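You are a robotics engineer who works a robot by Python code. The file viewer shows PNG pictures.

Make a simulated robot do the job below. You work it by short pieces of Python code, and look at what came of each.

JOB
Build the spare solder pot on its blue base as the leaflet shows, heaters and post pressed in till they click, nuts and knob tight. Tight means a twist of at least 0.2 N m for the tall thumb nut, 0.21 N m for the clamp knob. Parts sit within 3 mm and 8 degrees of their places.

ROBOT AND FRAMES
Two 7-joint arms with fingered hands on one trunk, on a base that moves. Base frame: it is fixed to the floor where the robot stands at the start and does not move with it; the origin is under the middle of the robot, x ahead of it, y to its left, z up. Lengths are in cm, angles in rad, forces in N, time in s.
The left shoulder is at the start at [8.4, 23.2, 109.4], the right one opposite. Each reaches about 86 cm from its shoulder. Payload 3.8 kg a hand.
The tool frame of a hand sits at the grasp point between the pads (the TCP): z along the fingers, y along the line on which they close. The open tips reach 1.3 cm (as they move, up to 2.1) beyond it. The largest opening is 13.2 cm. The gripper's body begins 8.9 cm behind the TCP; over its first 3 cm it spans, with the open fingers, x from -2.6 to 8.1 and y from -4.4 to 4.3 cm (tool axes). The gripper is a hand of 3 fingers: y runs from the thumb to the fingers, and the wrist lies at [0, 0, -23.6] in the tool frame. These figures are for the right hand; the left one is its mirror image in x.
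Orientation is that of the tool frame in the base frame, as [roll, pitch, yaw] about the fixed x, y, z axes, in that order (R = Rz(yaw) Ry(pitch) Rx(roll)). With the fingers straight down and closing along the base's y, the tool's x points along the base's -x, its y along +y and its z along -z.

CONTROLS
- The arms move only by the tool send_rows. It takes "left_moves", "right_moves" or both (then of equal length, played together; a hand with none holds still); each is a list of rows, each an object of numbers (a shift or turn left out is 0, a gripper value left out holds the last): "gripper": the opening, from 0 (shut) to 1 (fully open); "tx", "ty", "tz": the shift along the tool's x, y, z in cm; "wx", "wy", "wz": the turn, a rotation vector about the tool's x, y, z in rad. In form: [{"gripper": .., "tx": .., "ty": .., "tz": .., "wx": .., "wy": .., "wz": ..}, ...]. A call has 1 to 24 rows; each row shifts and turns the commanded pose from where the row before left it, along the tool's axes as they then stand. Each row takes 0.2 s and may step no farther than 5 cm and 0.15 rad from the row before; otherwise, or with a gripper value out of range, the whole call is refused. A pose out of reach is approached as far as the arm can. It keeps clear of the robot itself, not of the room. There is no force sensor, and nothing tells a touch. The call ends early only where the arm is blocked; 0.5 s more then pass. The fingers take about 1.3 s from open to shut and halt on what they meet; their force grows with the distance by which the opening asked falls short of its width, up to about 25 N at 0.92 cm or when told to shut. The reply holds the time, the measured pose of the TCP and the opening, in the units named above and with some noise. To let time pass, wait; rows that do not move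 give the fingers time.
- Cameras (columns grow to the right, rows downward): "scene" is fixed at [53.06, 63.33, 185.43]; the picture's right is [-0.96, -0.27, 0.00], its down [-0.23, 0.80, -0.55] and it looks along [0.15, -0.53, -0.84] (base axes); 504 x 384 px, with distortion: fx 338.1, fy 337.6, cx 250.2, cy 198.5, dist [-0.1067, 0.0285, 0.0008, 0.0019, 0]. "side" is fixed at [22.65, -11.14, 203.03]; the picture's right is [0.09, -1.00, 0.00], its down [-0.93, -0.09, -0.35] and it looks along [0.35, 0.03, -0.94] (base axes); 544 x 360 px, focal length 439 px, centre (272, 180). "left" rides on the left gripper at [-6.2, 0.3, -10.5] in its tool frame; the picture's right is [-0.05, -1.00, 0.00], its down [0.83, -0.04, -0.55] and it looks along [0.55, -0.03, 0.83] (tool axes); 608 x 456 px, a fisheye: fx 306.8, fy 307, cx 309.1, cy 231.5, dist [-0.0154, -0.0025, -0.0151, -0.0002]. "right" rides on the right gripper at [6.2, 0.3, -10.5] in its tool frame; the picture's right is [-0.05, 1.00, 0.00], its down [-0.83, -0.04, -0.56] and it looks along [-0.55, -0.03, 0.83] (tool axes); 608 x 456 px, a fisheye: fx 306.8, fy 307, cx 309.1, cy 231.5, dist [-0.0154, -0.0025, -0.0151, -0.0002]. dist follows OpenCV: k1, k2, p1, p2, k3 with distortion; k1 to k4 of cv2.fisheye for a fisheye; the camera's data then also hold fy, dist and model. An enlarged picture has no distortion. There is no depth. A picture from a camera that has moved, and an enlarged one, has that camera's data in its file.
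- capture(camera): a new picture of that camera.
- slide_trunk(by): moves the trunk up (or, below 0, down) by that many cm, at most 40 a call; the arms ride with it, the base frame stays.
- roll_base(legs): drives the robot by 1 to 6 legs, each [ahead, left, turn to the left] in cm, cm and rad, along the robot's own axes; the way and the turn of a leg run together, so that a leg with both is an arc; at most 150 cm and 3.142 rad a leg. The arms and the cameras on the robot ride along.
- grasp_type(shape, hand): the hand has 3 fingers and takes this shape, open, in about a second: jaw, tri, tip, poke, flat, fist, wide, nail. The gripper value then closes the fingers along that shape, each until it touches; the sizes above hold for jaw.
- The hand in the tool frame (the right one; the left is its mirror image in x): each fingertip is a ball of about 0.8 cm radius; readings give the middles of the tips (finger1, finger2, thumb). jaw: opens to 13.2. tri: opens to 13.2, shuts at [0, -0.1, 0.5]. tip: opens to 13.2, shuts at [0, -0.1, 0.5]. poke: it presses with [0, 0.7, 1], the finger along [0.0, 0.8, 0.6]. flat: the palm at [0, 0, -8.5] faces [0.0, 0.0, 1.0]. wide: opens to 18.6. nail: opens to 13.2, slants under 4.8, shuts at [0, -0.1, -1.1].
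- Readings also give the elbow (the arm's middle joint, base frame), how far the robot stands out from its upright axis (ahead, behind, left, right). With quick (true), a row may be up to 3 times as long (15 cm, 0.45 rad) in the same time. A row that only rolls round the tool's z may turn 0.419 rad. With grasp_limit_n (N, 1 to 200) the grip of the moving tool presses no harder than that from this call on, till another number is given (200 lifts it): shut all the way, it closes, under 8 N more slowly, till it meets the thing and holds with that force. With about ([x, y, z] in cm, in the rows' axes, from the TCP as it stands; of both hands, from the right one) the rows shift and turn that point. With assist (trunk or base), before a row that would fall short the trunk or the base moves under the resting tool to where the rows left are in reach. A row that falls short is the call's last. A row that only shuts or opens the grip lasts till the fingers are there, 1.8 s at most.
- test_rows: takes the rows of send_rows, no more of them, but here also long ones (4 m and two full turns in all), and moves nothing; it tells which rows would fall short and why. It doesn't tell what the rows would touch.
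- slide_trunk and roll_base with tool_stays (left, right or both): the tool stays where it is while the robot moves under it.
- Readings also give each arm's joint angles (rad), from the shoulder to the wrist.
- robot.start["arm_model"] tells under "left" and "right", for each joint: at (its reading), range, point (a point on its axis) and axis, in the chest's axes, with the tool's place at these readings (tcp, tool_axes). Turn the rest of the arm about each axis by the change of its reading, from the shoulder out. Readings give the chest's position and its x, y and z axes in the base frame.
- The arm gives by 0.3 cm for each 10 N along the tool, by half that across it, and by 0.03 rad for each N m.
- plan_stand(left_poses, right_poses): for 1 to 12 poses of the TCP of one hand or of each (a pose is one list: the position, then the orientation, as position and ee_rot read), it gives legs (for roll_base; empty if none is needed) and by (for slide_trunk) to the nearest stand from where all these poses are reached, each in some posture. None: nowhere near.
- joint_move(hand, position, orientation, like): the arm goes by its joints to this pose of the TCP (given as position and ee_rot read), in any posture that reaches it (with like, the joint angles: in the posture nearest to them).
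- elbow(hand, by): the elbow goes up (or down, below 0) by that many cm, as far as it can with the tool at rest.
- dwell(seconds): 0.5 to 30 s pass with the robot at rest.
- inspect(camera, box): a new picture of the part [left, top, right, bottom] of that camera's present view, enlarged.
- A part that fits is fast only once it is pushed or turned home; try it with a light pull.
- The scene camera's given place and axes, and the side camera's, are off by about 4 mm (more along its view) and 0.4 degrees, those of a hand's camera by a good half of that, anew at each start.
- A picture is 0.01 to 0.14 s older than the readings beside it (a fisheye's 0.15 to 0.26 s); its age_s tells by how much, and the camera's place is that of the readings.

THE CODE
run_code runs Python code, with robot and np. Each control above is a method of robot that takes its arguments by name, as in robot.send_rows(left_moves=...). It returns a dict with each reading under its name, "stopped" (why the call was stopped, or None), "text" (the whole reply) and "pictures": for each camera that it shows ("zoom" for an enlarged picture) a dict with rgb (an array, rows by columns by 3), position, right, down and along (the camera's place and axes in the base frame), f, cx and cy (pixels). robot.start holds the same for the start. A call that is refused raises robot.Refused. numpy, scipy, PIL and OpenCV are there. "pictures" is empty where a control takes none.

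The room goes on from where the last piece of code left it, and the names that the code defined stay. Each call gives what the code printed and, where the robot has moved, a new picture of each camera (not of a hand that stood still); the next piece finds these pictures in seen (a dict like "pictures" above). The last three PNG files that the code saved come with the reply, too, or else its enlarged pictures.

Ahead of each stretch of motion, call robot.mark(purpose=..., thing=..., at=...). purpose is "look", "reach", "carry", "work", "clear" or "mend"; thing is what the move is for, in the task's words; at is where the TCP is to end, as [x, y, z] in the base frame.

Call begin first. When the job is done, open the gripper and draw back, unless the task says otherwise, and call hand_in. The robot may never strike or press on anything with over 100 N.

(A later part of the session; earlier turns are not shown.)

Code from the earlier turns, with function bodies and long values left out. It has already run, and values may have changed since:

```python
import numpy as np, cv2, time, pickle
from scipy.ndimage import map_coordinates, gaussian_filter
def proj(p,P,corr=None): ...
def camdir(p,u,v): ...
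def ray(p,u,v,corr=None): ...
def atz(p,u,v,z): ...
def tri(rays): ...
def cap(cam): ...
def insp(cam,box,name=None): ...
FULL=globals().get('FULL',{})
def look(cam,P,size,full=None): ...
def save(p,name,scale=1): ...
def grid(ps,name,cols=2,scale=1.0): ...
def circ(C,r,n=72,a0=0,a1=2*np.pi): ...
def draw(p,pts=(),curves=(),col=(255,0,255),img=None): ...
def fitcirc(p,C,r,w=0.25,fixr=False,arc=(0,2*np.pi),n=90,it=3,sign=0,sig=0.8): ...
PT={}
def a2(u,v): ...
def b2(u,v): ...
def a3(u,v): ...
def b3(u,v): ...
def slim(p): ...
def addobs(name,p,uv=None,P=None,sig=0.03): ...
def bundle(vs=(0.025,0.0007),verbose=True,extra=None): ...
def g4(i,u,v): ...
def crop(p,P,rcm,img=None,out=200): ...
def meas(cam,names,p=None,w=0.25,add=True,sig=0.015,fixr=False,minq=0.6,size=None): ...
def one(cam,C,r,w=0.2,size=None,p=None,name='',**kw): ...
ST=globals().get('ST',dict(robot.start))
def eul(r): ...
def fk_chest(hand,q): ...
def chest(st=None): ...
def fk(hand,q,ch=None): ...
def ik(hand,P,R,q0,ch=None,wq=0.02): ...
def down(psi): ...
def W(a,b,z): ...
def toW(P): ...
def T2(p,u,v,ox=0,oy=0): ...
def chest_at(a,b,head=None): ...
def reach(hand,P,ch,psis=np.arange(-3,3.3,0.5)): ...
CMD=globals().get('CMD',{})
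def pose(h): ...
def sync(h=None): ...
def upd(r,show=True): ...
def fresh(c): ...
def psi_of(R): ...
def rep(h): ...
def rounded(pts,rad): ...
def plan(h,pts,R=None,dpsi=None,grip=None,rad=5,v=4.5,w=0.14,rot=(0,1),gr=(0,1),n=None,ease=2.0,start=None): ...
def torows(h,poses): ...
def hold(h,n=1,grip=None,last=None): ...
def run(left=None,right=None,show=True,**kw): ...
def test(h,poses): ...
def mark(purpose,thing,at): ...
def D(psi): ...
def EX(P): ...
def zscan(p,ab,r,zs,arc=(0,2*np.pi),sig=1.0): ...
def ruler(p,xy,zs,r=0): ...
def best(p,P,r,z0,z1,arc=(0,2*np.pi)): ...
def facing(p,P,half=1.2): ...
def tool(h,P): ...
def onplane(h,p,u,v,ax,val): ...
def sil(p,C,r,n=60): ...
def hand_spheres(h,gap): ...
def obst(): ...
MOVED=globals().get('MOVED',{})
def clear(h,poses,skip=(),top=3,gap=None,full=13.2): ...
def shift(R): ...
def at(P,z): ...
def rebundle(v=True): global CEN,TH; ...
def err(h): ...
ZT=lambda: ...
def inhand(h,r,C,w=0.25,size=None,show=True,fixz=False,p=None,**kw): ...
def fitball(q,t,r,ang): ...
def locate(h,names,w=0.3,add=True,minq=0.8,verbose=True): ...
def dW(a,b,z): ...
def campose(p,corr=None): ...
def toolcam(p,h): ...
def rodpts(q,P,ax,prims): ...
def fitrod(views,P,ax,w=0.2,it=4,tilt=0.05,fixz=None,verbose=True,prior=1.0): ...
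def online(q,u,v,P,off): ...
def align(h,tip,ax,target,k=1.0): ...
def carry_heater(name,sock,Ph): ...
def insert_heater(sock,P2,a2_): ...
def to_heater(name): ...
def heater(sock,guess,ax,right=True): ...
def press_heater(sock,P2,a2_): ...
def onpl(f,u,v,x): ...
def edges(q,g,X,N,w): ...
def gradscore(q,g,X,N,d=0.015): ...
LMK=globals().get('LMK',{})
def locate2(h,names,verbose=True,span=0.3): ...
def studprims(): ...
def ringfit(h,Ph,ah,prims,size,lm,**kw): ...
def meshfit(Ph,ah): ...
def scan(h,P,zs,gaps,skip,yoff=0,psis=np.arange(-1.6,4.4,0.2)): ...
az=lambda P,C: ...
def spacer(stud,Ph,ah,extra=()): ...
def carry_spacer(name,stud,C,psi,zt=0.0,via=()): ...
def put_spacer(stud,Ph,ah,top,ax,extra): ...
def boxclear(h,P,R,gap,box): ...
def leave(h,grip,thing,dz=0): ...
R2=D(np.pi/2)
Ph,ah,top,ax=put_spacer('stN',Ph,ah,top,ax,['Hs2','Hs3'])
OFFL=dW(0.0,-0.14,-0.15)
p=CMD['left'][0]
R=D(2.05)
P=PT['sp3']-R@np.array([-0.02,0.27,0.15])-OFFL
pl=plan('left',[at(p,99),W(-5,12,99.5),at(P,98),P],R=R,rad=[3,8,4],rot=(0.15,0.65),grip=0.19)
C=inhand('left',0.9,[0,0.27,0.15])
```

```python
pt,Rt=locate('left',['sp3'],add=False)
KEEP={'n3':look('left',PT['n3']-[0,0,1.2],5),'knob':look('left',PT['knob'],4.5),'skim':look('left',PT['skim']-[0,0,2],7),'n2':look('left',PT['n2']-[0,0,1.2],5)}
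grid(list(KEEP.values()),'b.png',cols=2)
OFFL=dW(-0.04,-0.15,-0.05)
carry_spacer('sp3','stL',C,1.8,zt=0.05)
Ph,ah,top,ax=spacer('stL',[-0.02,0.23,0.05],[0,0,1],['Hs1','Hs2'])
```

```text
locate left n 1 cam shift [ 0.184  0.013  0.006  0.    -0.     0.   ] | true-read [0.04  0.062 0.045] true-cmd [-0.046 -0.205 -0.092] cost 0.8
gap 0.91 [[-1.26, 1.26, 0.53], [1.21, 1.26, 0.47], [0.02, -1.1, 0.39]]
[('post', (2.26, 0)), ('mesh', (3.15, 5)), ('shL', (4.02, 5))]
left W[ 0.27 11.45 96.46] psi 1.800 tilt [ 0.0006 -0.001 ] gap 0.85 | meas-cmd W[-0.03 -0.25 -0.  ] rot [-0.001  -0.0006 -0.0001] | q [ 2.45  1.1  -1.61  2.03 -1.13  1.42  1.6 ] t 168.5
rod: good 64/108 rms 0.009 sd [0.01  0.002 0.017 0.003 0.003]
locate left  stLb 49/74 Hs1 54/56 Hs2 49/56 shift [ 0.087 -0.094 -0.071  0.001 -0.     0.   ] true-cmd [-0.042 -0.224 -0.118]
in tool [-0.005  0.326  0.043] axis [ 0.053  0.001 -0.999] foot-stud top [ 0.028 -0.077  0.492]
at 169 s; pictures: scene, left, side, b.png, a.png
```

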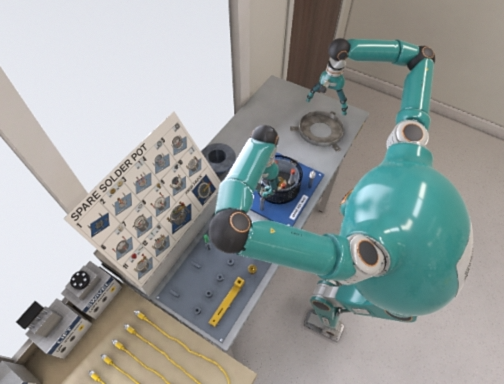

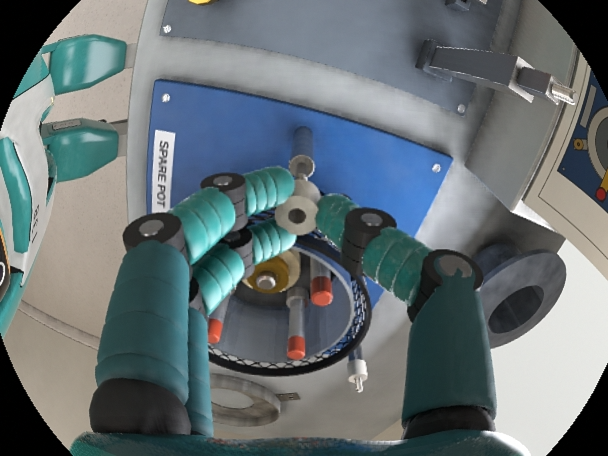

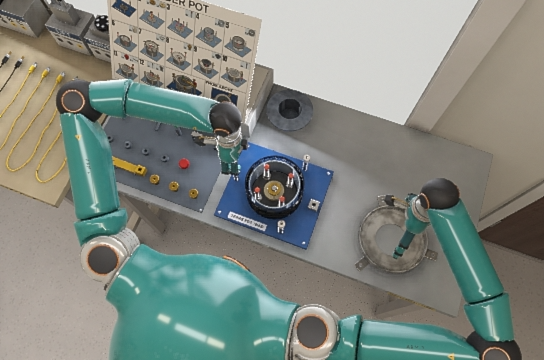

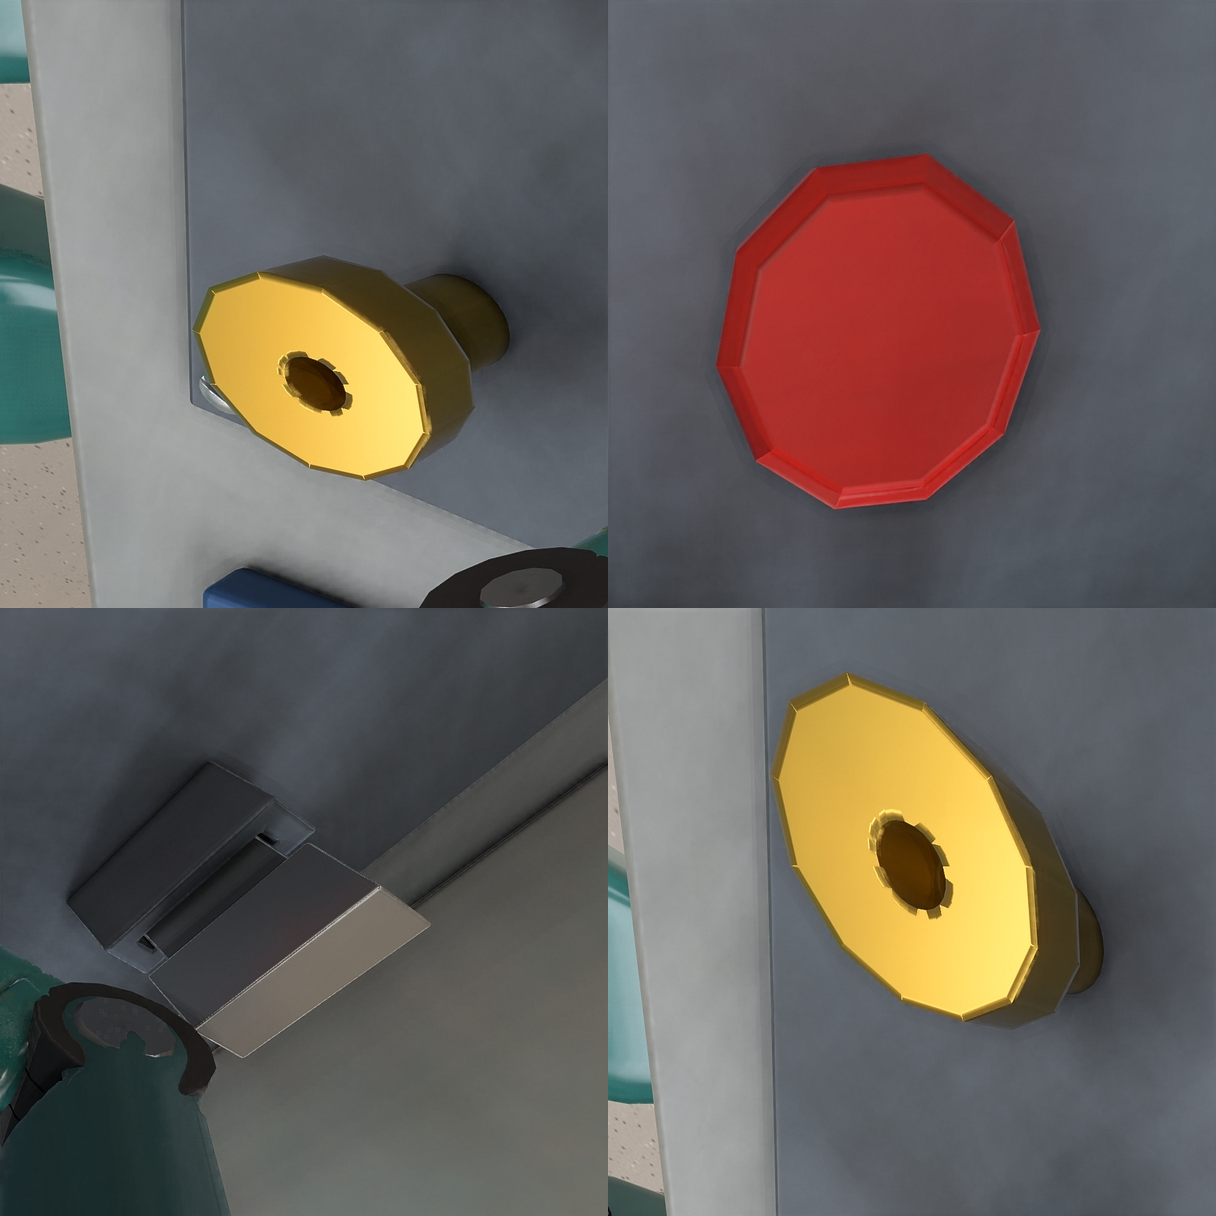

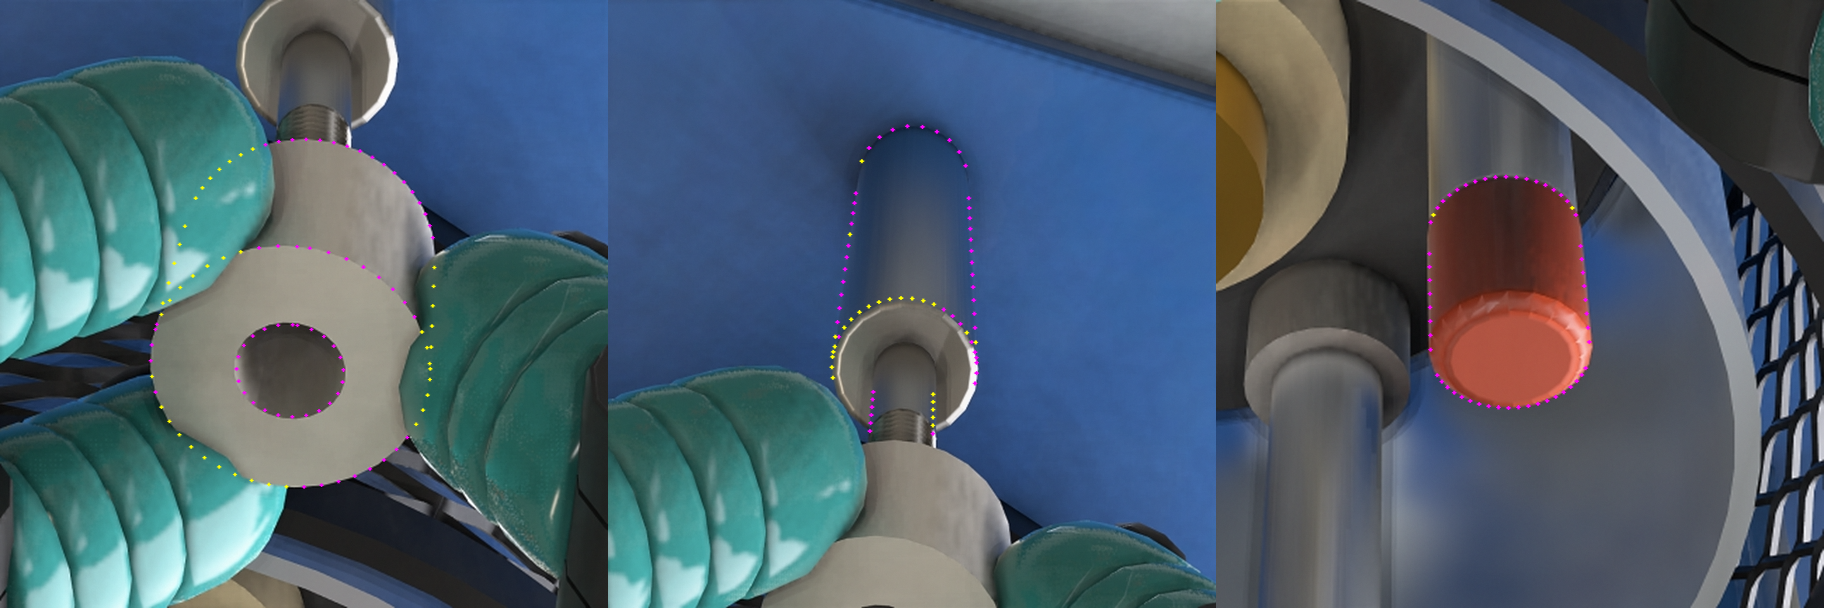

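```python
KEEP['post']=look('left',W(7.5,20.3,96),8); KEEP['post2']=look('left',W(7.5,20.3,87),8)
Ph,ah,top,ax=put_spacer('stL',Ph,ah,top,ax,['Hs1','Hs2'])
grid([KEEP['post'],KEEP['post2']],'b.png')
```

```text
rod: good 64/108 rms 0.009 sd [0.01  0.002 0.018 0.003 0.003]
locate left  stLb 47/74 Hs1 52/56 Hs2 48/56 shift [-0.044  0.024  0.01   0.001 -0.    -0.001] true-cmd [-0.029 -0.13  -0.041]
in tool [-0.017  0.322  0.016] axis [ 0.012 -0.001 -1.   ] foot-stud top [0.022 0.106 0.218]
rod: good 60/108 rms 0.009 sd [0.01  0.002 0.018 0.003 0.003]
locate left  stLb 35/74 Hs1 54/56 Hs2 46/56 shift [ 0.022 -0.066  0.061  0.001 -0.    -0.   ] true-cmd [ 0.001 -0.15  -0.04 ]
in tool [-0.013  0.293  0.008] axis [-0.006  0.    -1.   ] foot-stud top [ 0.036 -0.001 -2.941]
at 172 s; pictures: scene, left, side, a.png, b.png
```

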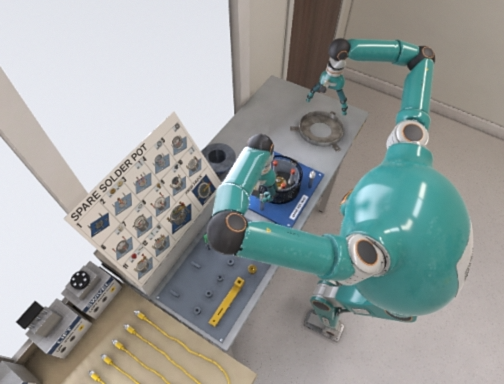

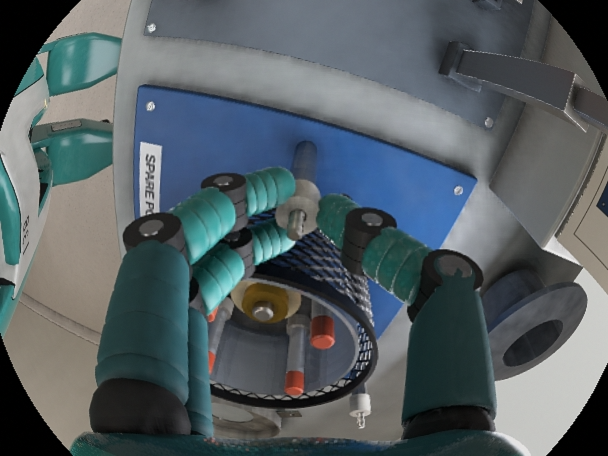

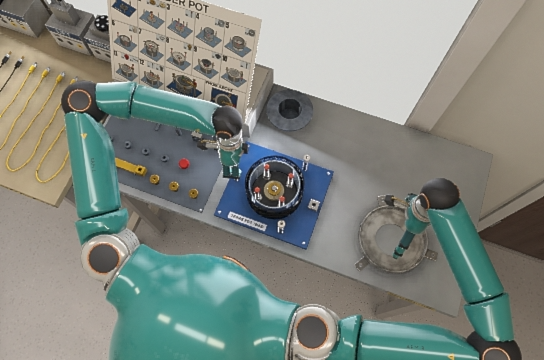

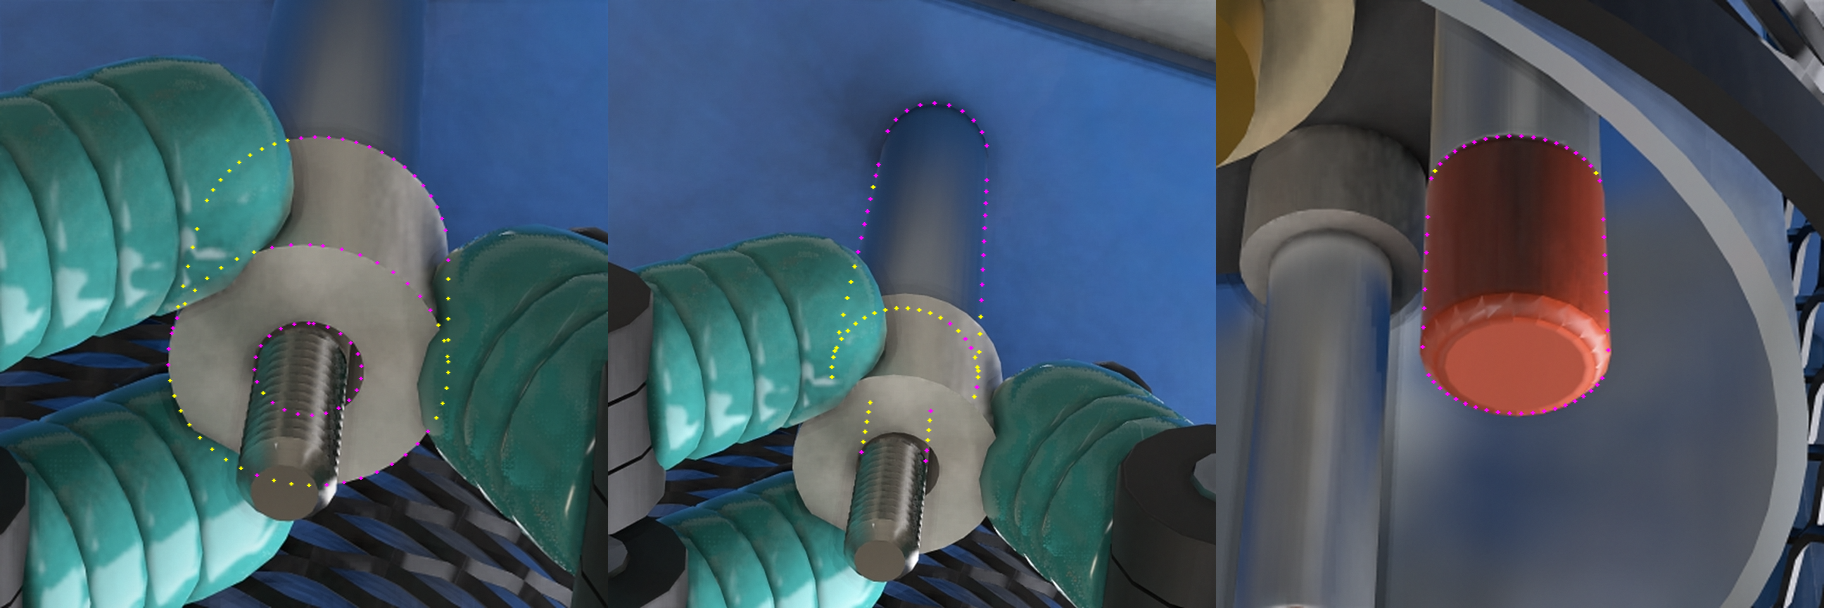

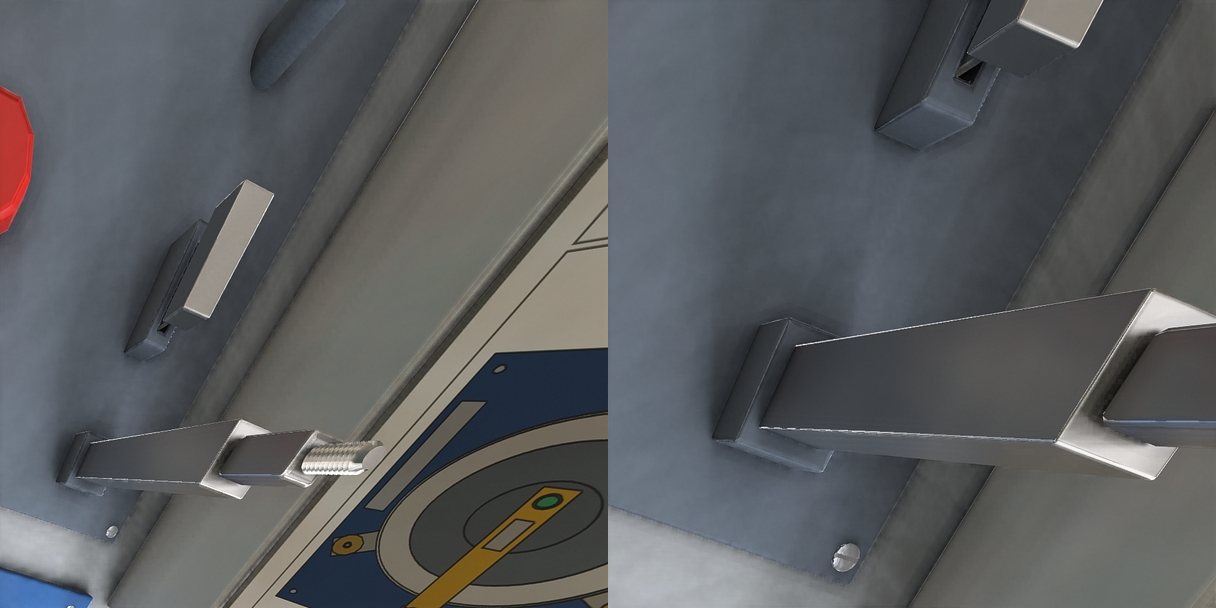

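```python
MOVED['spL']=(0,11.5,0.9,92.85)
leave('left',0.18,'spacer')
p=CMD['left'][0]; R=D(np.pi/2); P=at(PT['n1'],99)
pl=plan('left',[at(p,100),P],R=R,rad=[4],rot=(0.2,1),grip=0.3,gr=(0.2,1))
print(clear('left',pl[1:]))
for n in('n1','n2','n3'): test('left',pl+plan('left',[at(PT[n],92),at(PT[n],87.0)],start=pl[-1]))
mark('clear','spacer',P)
r=run(left=pl+hold('left',1,last=pl[-1]))
fresh('right'); pt,Rt=locate('right',['ear1','ear2','ear3'],w=0.2,add=False,minq=0.7)
qr=look('right',PT['drip'],22); qs=look('scene',PT['drip'],24); qd=look('side',PT['drip'],24)
ims=[]
for z in(85.6,85.9,86.2):
    out=[]
    for q in(qr,qd):
        C,r_,e,g=fitcirc(q,at(PT['drip'],z),9.0,w=0.2); out+=[toW(C).round(2),round(r_,3),round(g,2)]
    print(z,out)
print(fitcirc(qr,at(PT['drip'],84.15),4.1,w=0.3))
grid([look('right',W(-1.2,-44,85),8),look('right',W(7,-35,85),8),look('scene',W(5,-31,85),12),look('right',PT['ear1'],6)],'a.png')
```

```text
[('stL', (2.07, 0)), ('spL', (3.03, 0)), ('mesh', (3.65, 0))]
left 13 rows: every row is in reach
left fingertips at the last pose, as now bent (base frame): [[61.9, 27.7, 86.5], [61.3, 25.4, 86.5], [65.4, 25.5, 86.6]]
left 15 rows: every row is in reach
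left fingertips at the last pose, as now bent (base frame): [[60.3, 21.9, 86.5], [59.7, 19.6, 86.5], [63.8, 19.7, 86.6]]
left 16 rows: every row is in reach
left fingertips at the last pose, as now bent (base frame): [[58.7, 16.1, 86.6], [58.1, 13.8, 86.6], [62.2, 13.9, 86.7]]
left W[-9.01 32.5  99.04] psi 1.573 tilt [-0.0038 -0.0041] gap 3.91 | meas-cmd W[-0.05 -0.21  0.04] rot [-0.0041  0.0038  0.0021] | q [ 2.41  1.91 -1.5   2.37 -1.08  1.67  0.98] t 175.0
  missed ear3 0.427 0.89
locate right n 2 cam shift [-0.127 -0.073 -0.029 -0.     0.    -0.   ] | true-read [ 0.087  0.065 -0.106] true-cmd [ 0.012  0.107 -0.016] cost 8.7
85.6 [array([ -1.17, -35.1 ,  85.6 ]), np.float64(9.166), 1.0, array([ -1.03, -35.04,  85.6 ]), np.float64(9.008), 0.89]
85.9 [array([ -1.16, -35.02,  85.9 ]), np.float64(9.046), 1.0, array([ -1.12, -34.99,  85.9 ]), np.float64(8.985), 0.89]
86.2 [array([ -1.16, -34.93,  86.2 ]), np.float64(8.926), 1.0, array([ -1.22, -34.93,  86.2 ]), np.float64(8.962), 0.89]
(array([ 53.0088, -41.0677,  84.15  ]), np.float64(4.505644170998649), 0.0054909087328424136, 1.0)
at 175 s; pictures: scene, left, side, a.png
```

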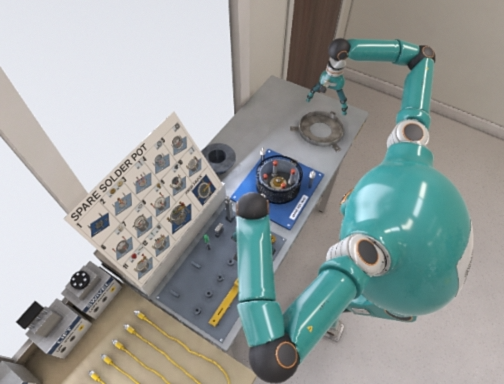

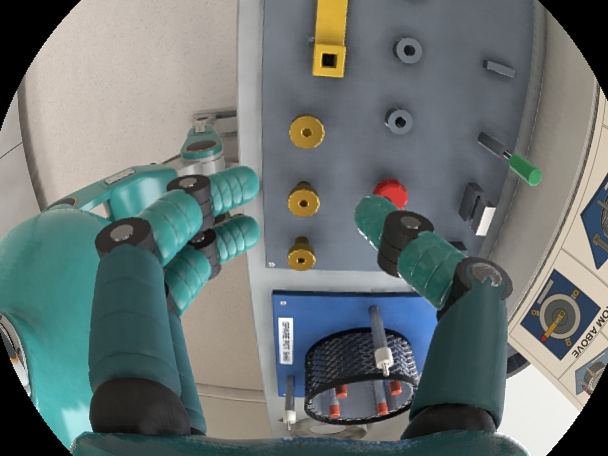

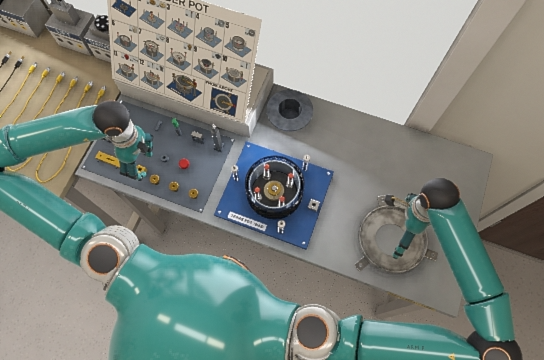

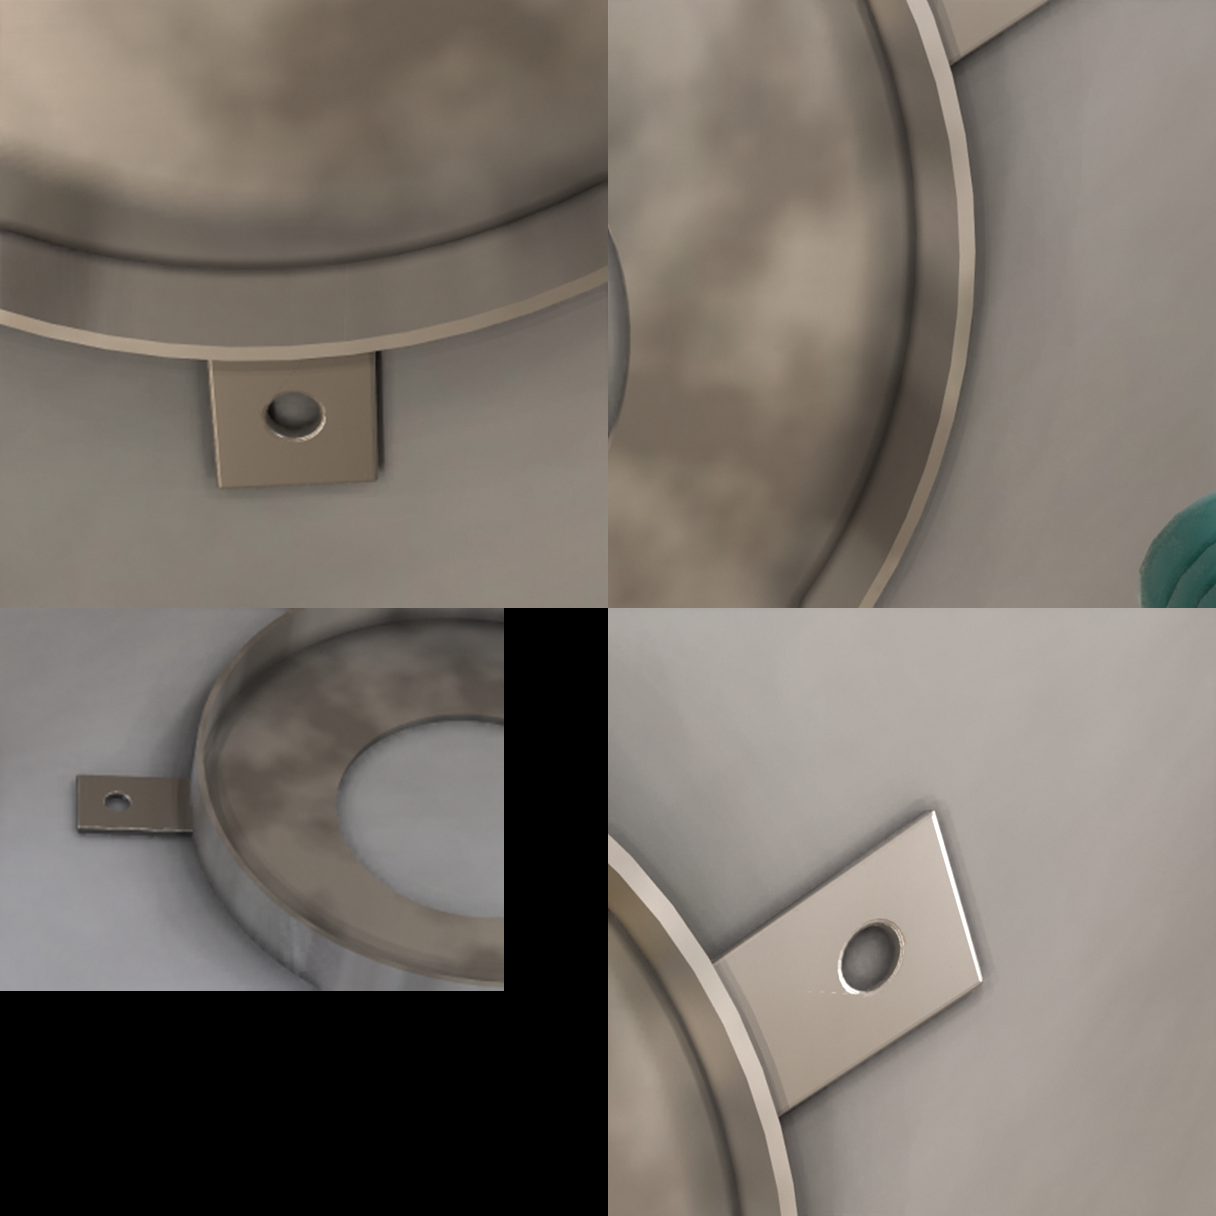

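```python
PT['drip']=W(-1.16,-34.98,86.05)
p,R=CMD['right']; OFFR=pt-p
P=PT['drip']-R@np.array([0,0.0,-0.25])-OFFR
mark('reach','drip tray',P)
pr=plan('right',[P],v=3,grip=0.72)
r=run(right=pr+hold('right',2,last=pr[-1])); print(ST['right_fingertips'])
DP=[('circ',9.0,0,0,355,90),('circ',4.5,1.87,0,355,60)]
def dripfit(Ph,ah,prims=DP):
    f=toolcam(fresh('right'),'right'); q=toolcam(look('right',np.array(Ph)+[0,0,1],17,full=f),'right')
    Ph,ah=fitrod([(q,prims)],Ph,ah,w=0.3,verbose=False); Ph,ah=fitrod([(q,prims)],Ph,ah,w=0.1); print('tray in tool',Ph,ah); return Ph,ah
Ph,ah=dripfit([0,0,-0.25],[0,0,1]); save(fitrod.imgs[0],'a.png',1.5)
```

```text
right W[ -1.27 -35.16  85.66] psi -1.596 tilt [-0.0006 -0.004 ] gap 13.18 | meas-cmd W[-0.1  -0.07 -0.16] rot [-0.004   0.0006 -0.0013] | q [ 1.85  1.85 -1.48  2.16  1.73 -1.33  0.74] t 176.9
[[1.22, 7.5, 0.52], [-1.18, 7.51, 0.48], [0.0, -7.46, 0.43]]
rod: good 127/150 rms 0.008 sd [0.002 0.001 0.003 0.001 0.001]
tray in tool [ 0.1633 -0.0166 -0.3279] [-0.0025  0.0167  0.9999]
at 177 s; pictures: scene, right, side, a.png
```

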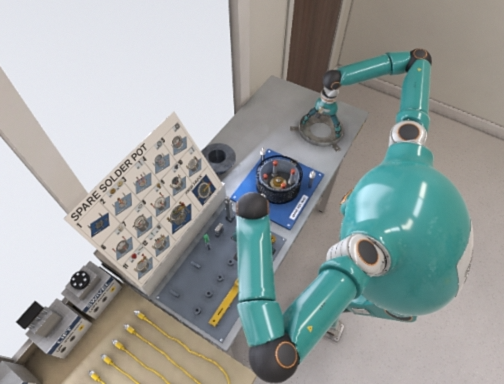

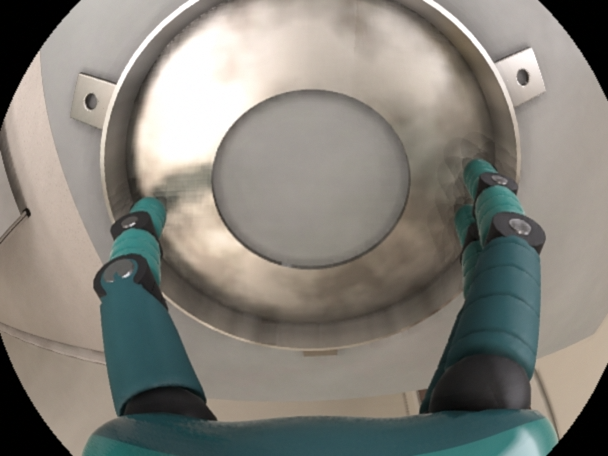

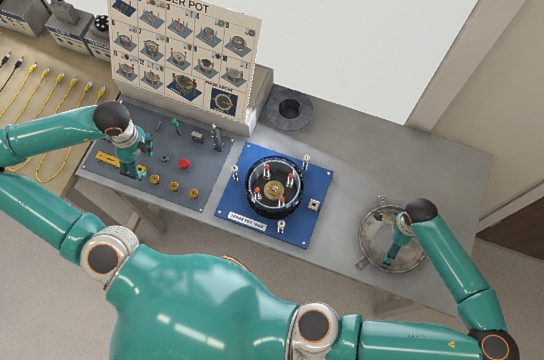

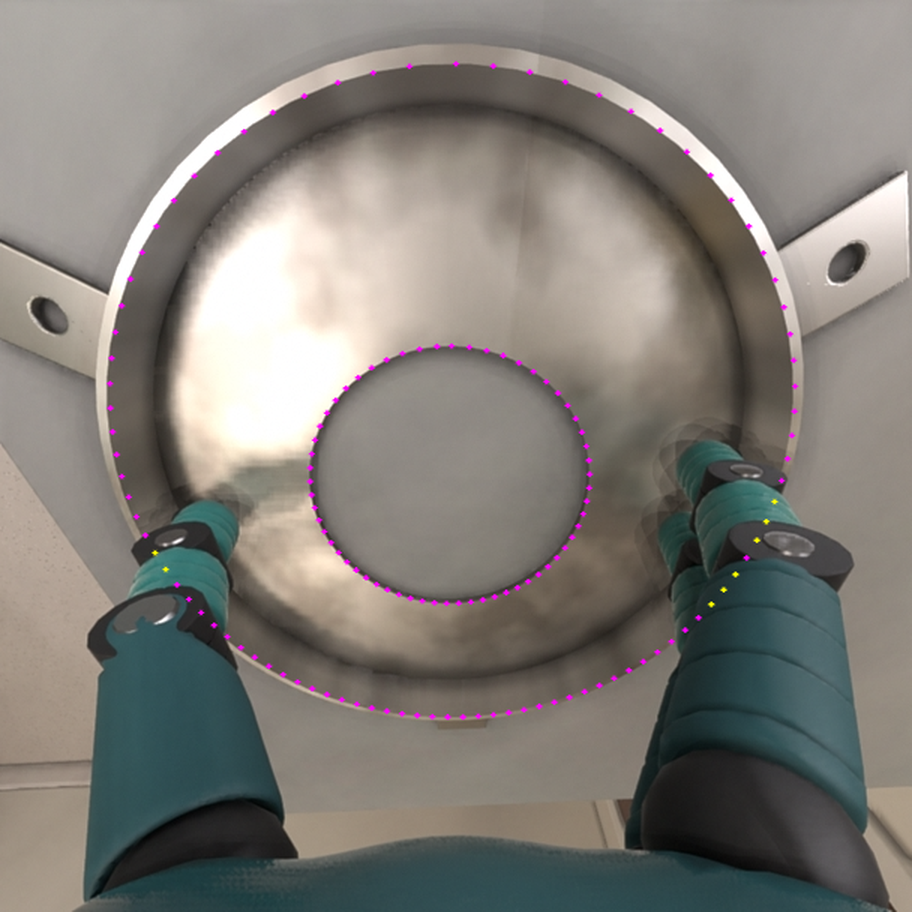

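```python
DP=[('circ',9.0,0,0,355,90),('circ',9.25,0,0,355,90),('circ',4.5,1.87,0,355,60)]
Ph,ah=dripfit([0.1,0,-0.25],[0,0,1],DP)
p,R=CMD['right']; P=p+R@(Ph-[0,0,-0.62])
mark('reach','drip tray',P)
run(right=[(p+(P-p)*0.3,R,0.765),(P,R,0.78)],show=False)
r=run(right=hold('right',1,grip=0.86),grasp_limit_n=25); r=run(right=hold('right',1),show=False); print(ST['right_fingertips'],ST['right_finger_gap'])
Ph,ah=dripfit([0,0,-0.62],[0,0,1],DP)
mark('carry','drip tray',P+[0,0,1.0])
pr=plan('right',[P+[0,0,1.0]],v=0.6,ease=1); r=run(right=pr+hold('right',3,last=pr[-1])); print(ST['right_fingertips'])
Ph,ah=dripfit(Ph,ah,DP); save(fitrod.imgs[0],'a.png',1.3)
```

```text
rod: good 168/240 rms 0.011 sd [0.003 0.001 0.003 0.001 0.001]
tray in tool [ 0.1763 -0.0957 -0.2952] [-0.0095  0.0399  0.9992]
right W[ -1.37 -34.86  85.53] psi -1.596 tilt [ 0.0013 -0.0046] gap 15.06 | meas-cmd W[-0.1   0.05  0.04] rot [-0.0046 -0.0013 -0.0013] | q [ 1.84  1.85 -1.48  2.17  1.72 -1.32  0.76] t 179.6
[[1.18, 8.22, -0.08], [-1.23, 8.21, -0.06], [0.01, -7.89, -0.02]] 15.7
rod: good 160/240 rms 0.011 sd [0.002 0.001 0.003 0.001 0.001]
tray in tool [-0.085  -0.0677 -0.505 ] [-0.0086  0.0442  0.999 ]
right W[ -1.41 -34.9   86.28] psi -1.595 tilt [-0.0009 -0.0008] gap 12.87 | meas-cmd W[-0.14  0.01 -0.21] rot [-0.0008  0.0009 -0.0003] | q [ 1.85  1.85 -1.46  2.17  1.74 -1.34  0.75] t 182.6
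[[1.19, 8.36, 0.24], [-1.15, 8.56, 0.1], [-0.01, -7.43, 0.24]]
rod: good 142/240 rms 0.011 sd [0.003 0.001 0.004 0.001 0.001]
tray in tool [-0.049   0.0594 -0.0748] [-0.0433  0.0588  0.9973]
at 183 s; pictures: scene, right, side, a.png
```

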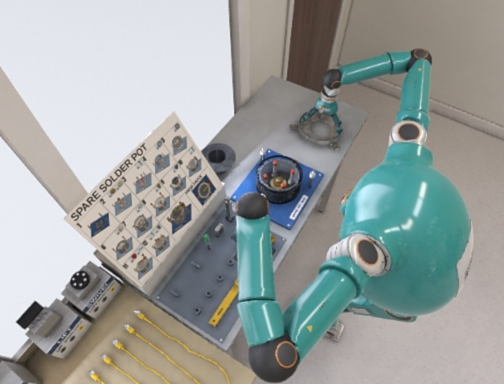

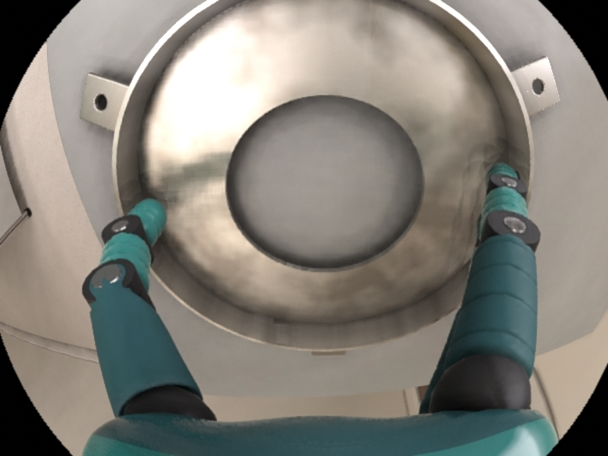

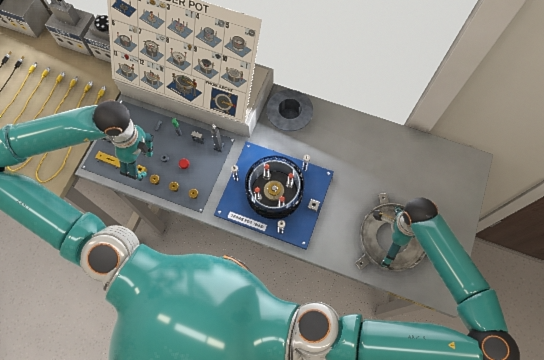

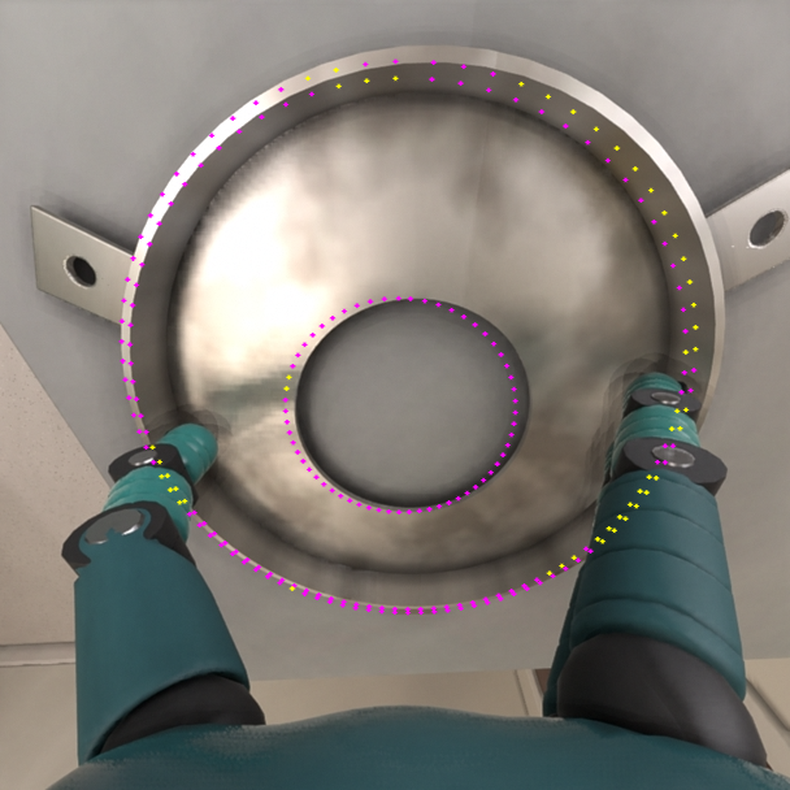

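```python
def dripfit(Ph,ah):
    f=toolcam(fresh('right'),'right'); q=toolcam(look('right',np.array(Ph)+[0,0,1],17,full=f),'right')
    Ph=np.array(Ph,float); ah=np.array(ah,float)
    Ph,ah=fitrod([(q,DP[2:])],Ph,ah,w=0.9,it=5,verbose=False,tilt=0.01)
    g=gaussian_filter(q['rgb'].astype(float),(1.2,1.2,0)); best=(-1,)
    Hc=Ph+1.87*ah
    for tx in np.arange(-0.09,0.091,0.015):
        for ty in np.arange(-0.09,0.091,0.015):
            for dz in(-0.2,-0.1,0,0.1,0.2):
                a=np.array([tx,ty,1]); a/=np.linalg.norm(a); o,_=campose(q); H2=Hc+(Hc-o)/(Hc-o)[2]*dz
                sc=gradscore(q,g,*rodpts(q,H2-1.87*a,a,DP),0.05)
                if sc>best[0]: best=(sc,H2-1.87*a,a)
    Ph,ah=fitrod([(q,DP)],best[1],best[2],w=0.1); print('tray in tool',Ph,ah); dripfit.q=q; return Ph,ah
Ph,ah=dripfit([0,0.4,-0.3],[0,0,1]); im=fitrod.imgs[0]
p,R=CMD['right']; top=p+OFFR+R@Ph; print(toW(top),R@ah)
qs=look('scene',top-[0,0,1],26); qd=look('side',top-[0,0,1],26)
grid([im,qs,qd,look('scene',PT['ear1'],8)],'a.png')
```

```text
rod: good 182/240 rms 0.010 sd [0.002 0.001 0.003 0.    0.001]
tray in tool [-0.1016  1.0241 -0.3225] [-0.0073  0.0106  0.9999]
[ -0.2301 -34.9277  86.7977] [ 0.008  -0.01   -0.9999]
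at 187 s; pictures: a.png
```

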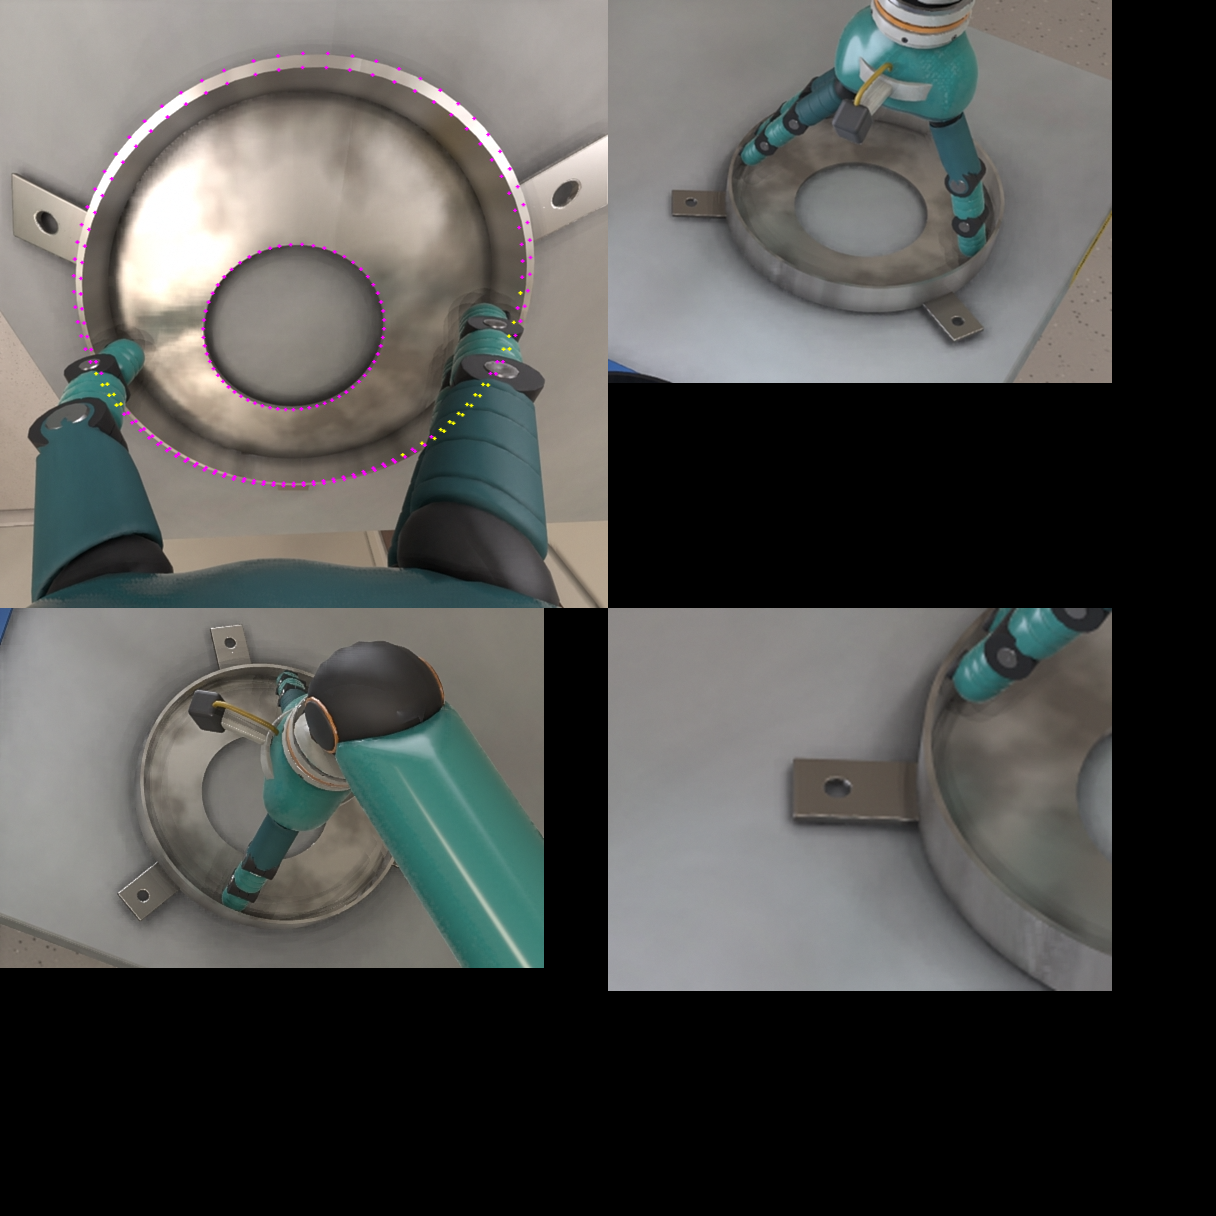

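```python
def holefit(Ph,ah):
    f=toolcam(FULL['right'],'right'); q=toolcam(look('right',np.array(Ph)+[0,0,1.87],11,full=f),'right')
    return fitrod([(q,DP[2:])],Ph,ah,w=0.6,it=5,verbose=False,tilt=0.01)
for i in range(4):
    r=upd(robot.dwell(seconds=0.5)); FULL['right']=dict(f_:=robot.capture(camera='right')['pictures']['right'],cam='right')
    P_,a_=holefit(Ph,ah); print(ST['time'],ST['right_finger_gap'],ST['right_fingertips'],(P_+1.87*a_).round(3),a_.round(3),(pose('right')[0]-CMD['right'][0]).round(2))
```

```text
188.1 14.48 [[1.18, 8.89, -0.29], [-1.25, 6.99, 0.95], [-0.05, -8.95, -0.43]] [0.087 0.486 1.7  ] [-0.009  0.01   1.   ] [0.03 0.07 0.13]
189.3 15.51 [[1.18, 8.86, -0.41], [-1.21, 7.16, 0.8], [0.01, -8.71, -0.5]] [-0.069  0.658  1.689] [-0.005  0.011  1.   ] [-0.16  0.26  0.12]
189.8 15.15 [[1.18, 8.86, -0.41], [-1.22, 7.42, 0.66], [0.0, -8.49, -0.27]] [-0.312 -0.513  3.315] [0.001 0.018 1.   ] [-0.19  0.12 -0.15]
191.4 15.29 [[1.18, 8.86, -0.41], [-1.2, 7.61, 0.58], [-0.06, -8.39, -0.2]] [-0.252 -0.287  2.933] [-0.038  0.005  0.999] [-0.15  0.1  -0.19]
at 191 s; pictures: scene, right, side, 858_zoom.png, 861_zoom.png, 864_zoom.png
```

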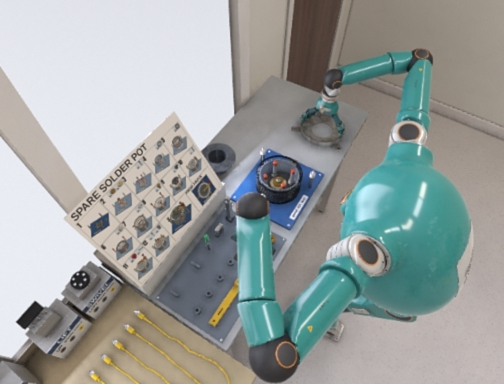

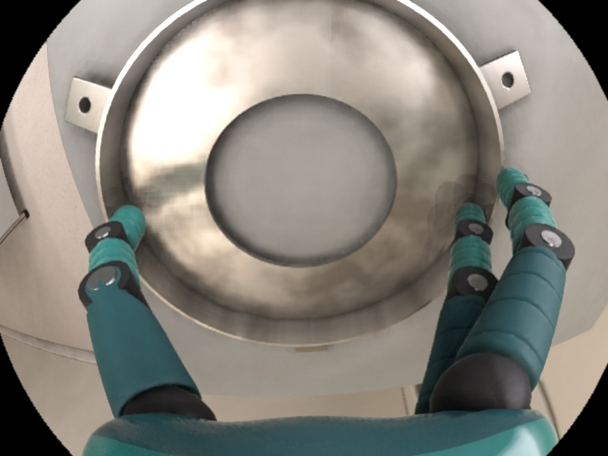

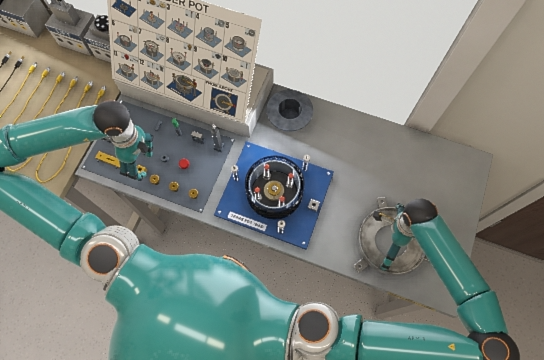

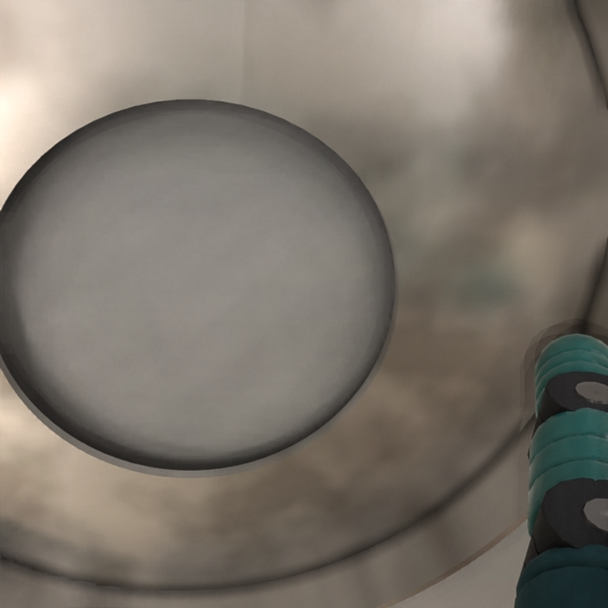

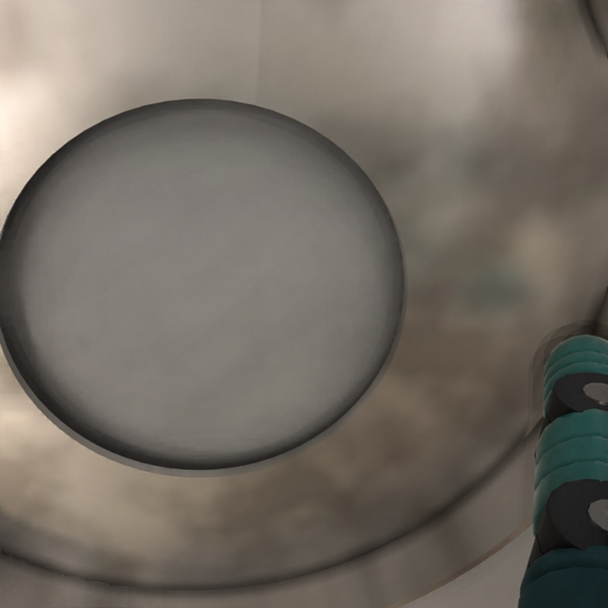

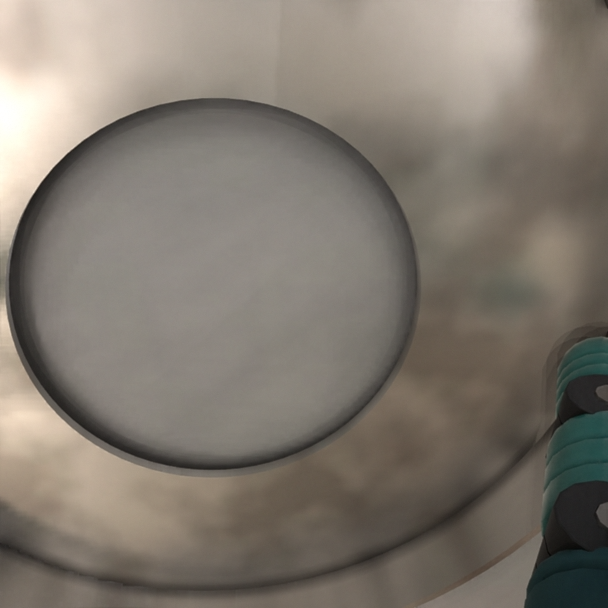

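```python
p,R=CMD['right']
mark('mend','drip tray',p+[0,0,6])
run(right=[(p-[0,0,0.3],R,0.86),(p-[0,0,0.55],R,0.84),(p-[0,0,0.55],R,0.76),(p-[0,0,0.2],R,0.72),(p+[0,0,0.5],R,0.70)],show=False)
pr=plan('right',[p+[0,0,5]],v=2.5); r=run(right=pr+hold('right',2,last=pr[-1])); print(ST['right_fingertips'])
fresh('right'); Ph,ah=dripfit([0,-0.3,5.2],[0,0,1]); p,R=CMD['right']; top=p+OFFR+R@Ph; print(toW(top),R@ah); save(fitrod.imgs[0],'a.png')
```

```text
right W[ -1.54 -34.83  91.68] psi -1.595 tilt [ 0.0025 -0.0008] gap 13.08 | meas-cmd W[-0.28  0.07  0.19] rot [-0.0008 -0.0025 -0.0003] | q [ 1.92  1.88 -1.36  2.15  1.83 -1.48  0.73] t 194.3
[[1.24, 7.25, 0.65], [-1.17, 7.28, 0.56], [0.08, -7.51, 0.4]]
rod: good 239/240 rms 0.008 sd [0.002 0.001 0.003 0.001 0.   ]
tray in tool [-0.0423 -0.4038  5.3951] [-0.0035  0.0035  1.    ]
[ -1.6562 -34.8339  86.0801] [ 0.0024 -0.0043 -1.    ]
at 194 s; pictures: scene, right, side, a.png
```

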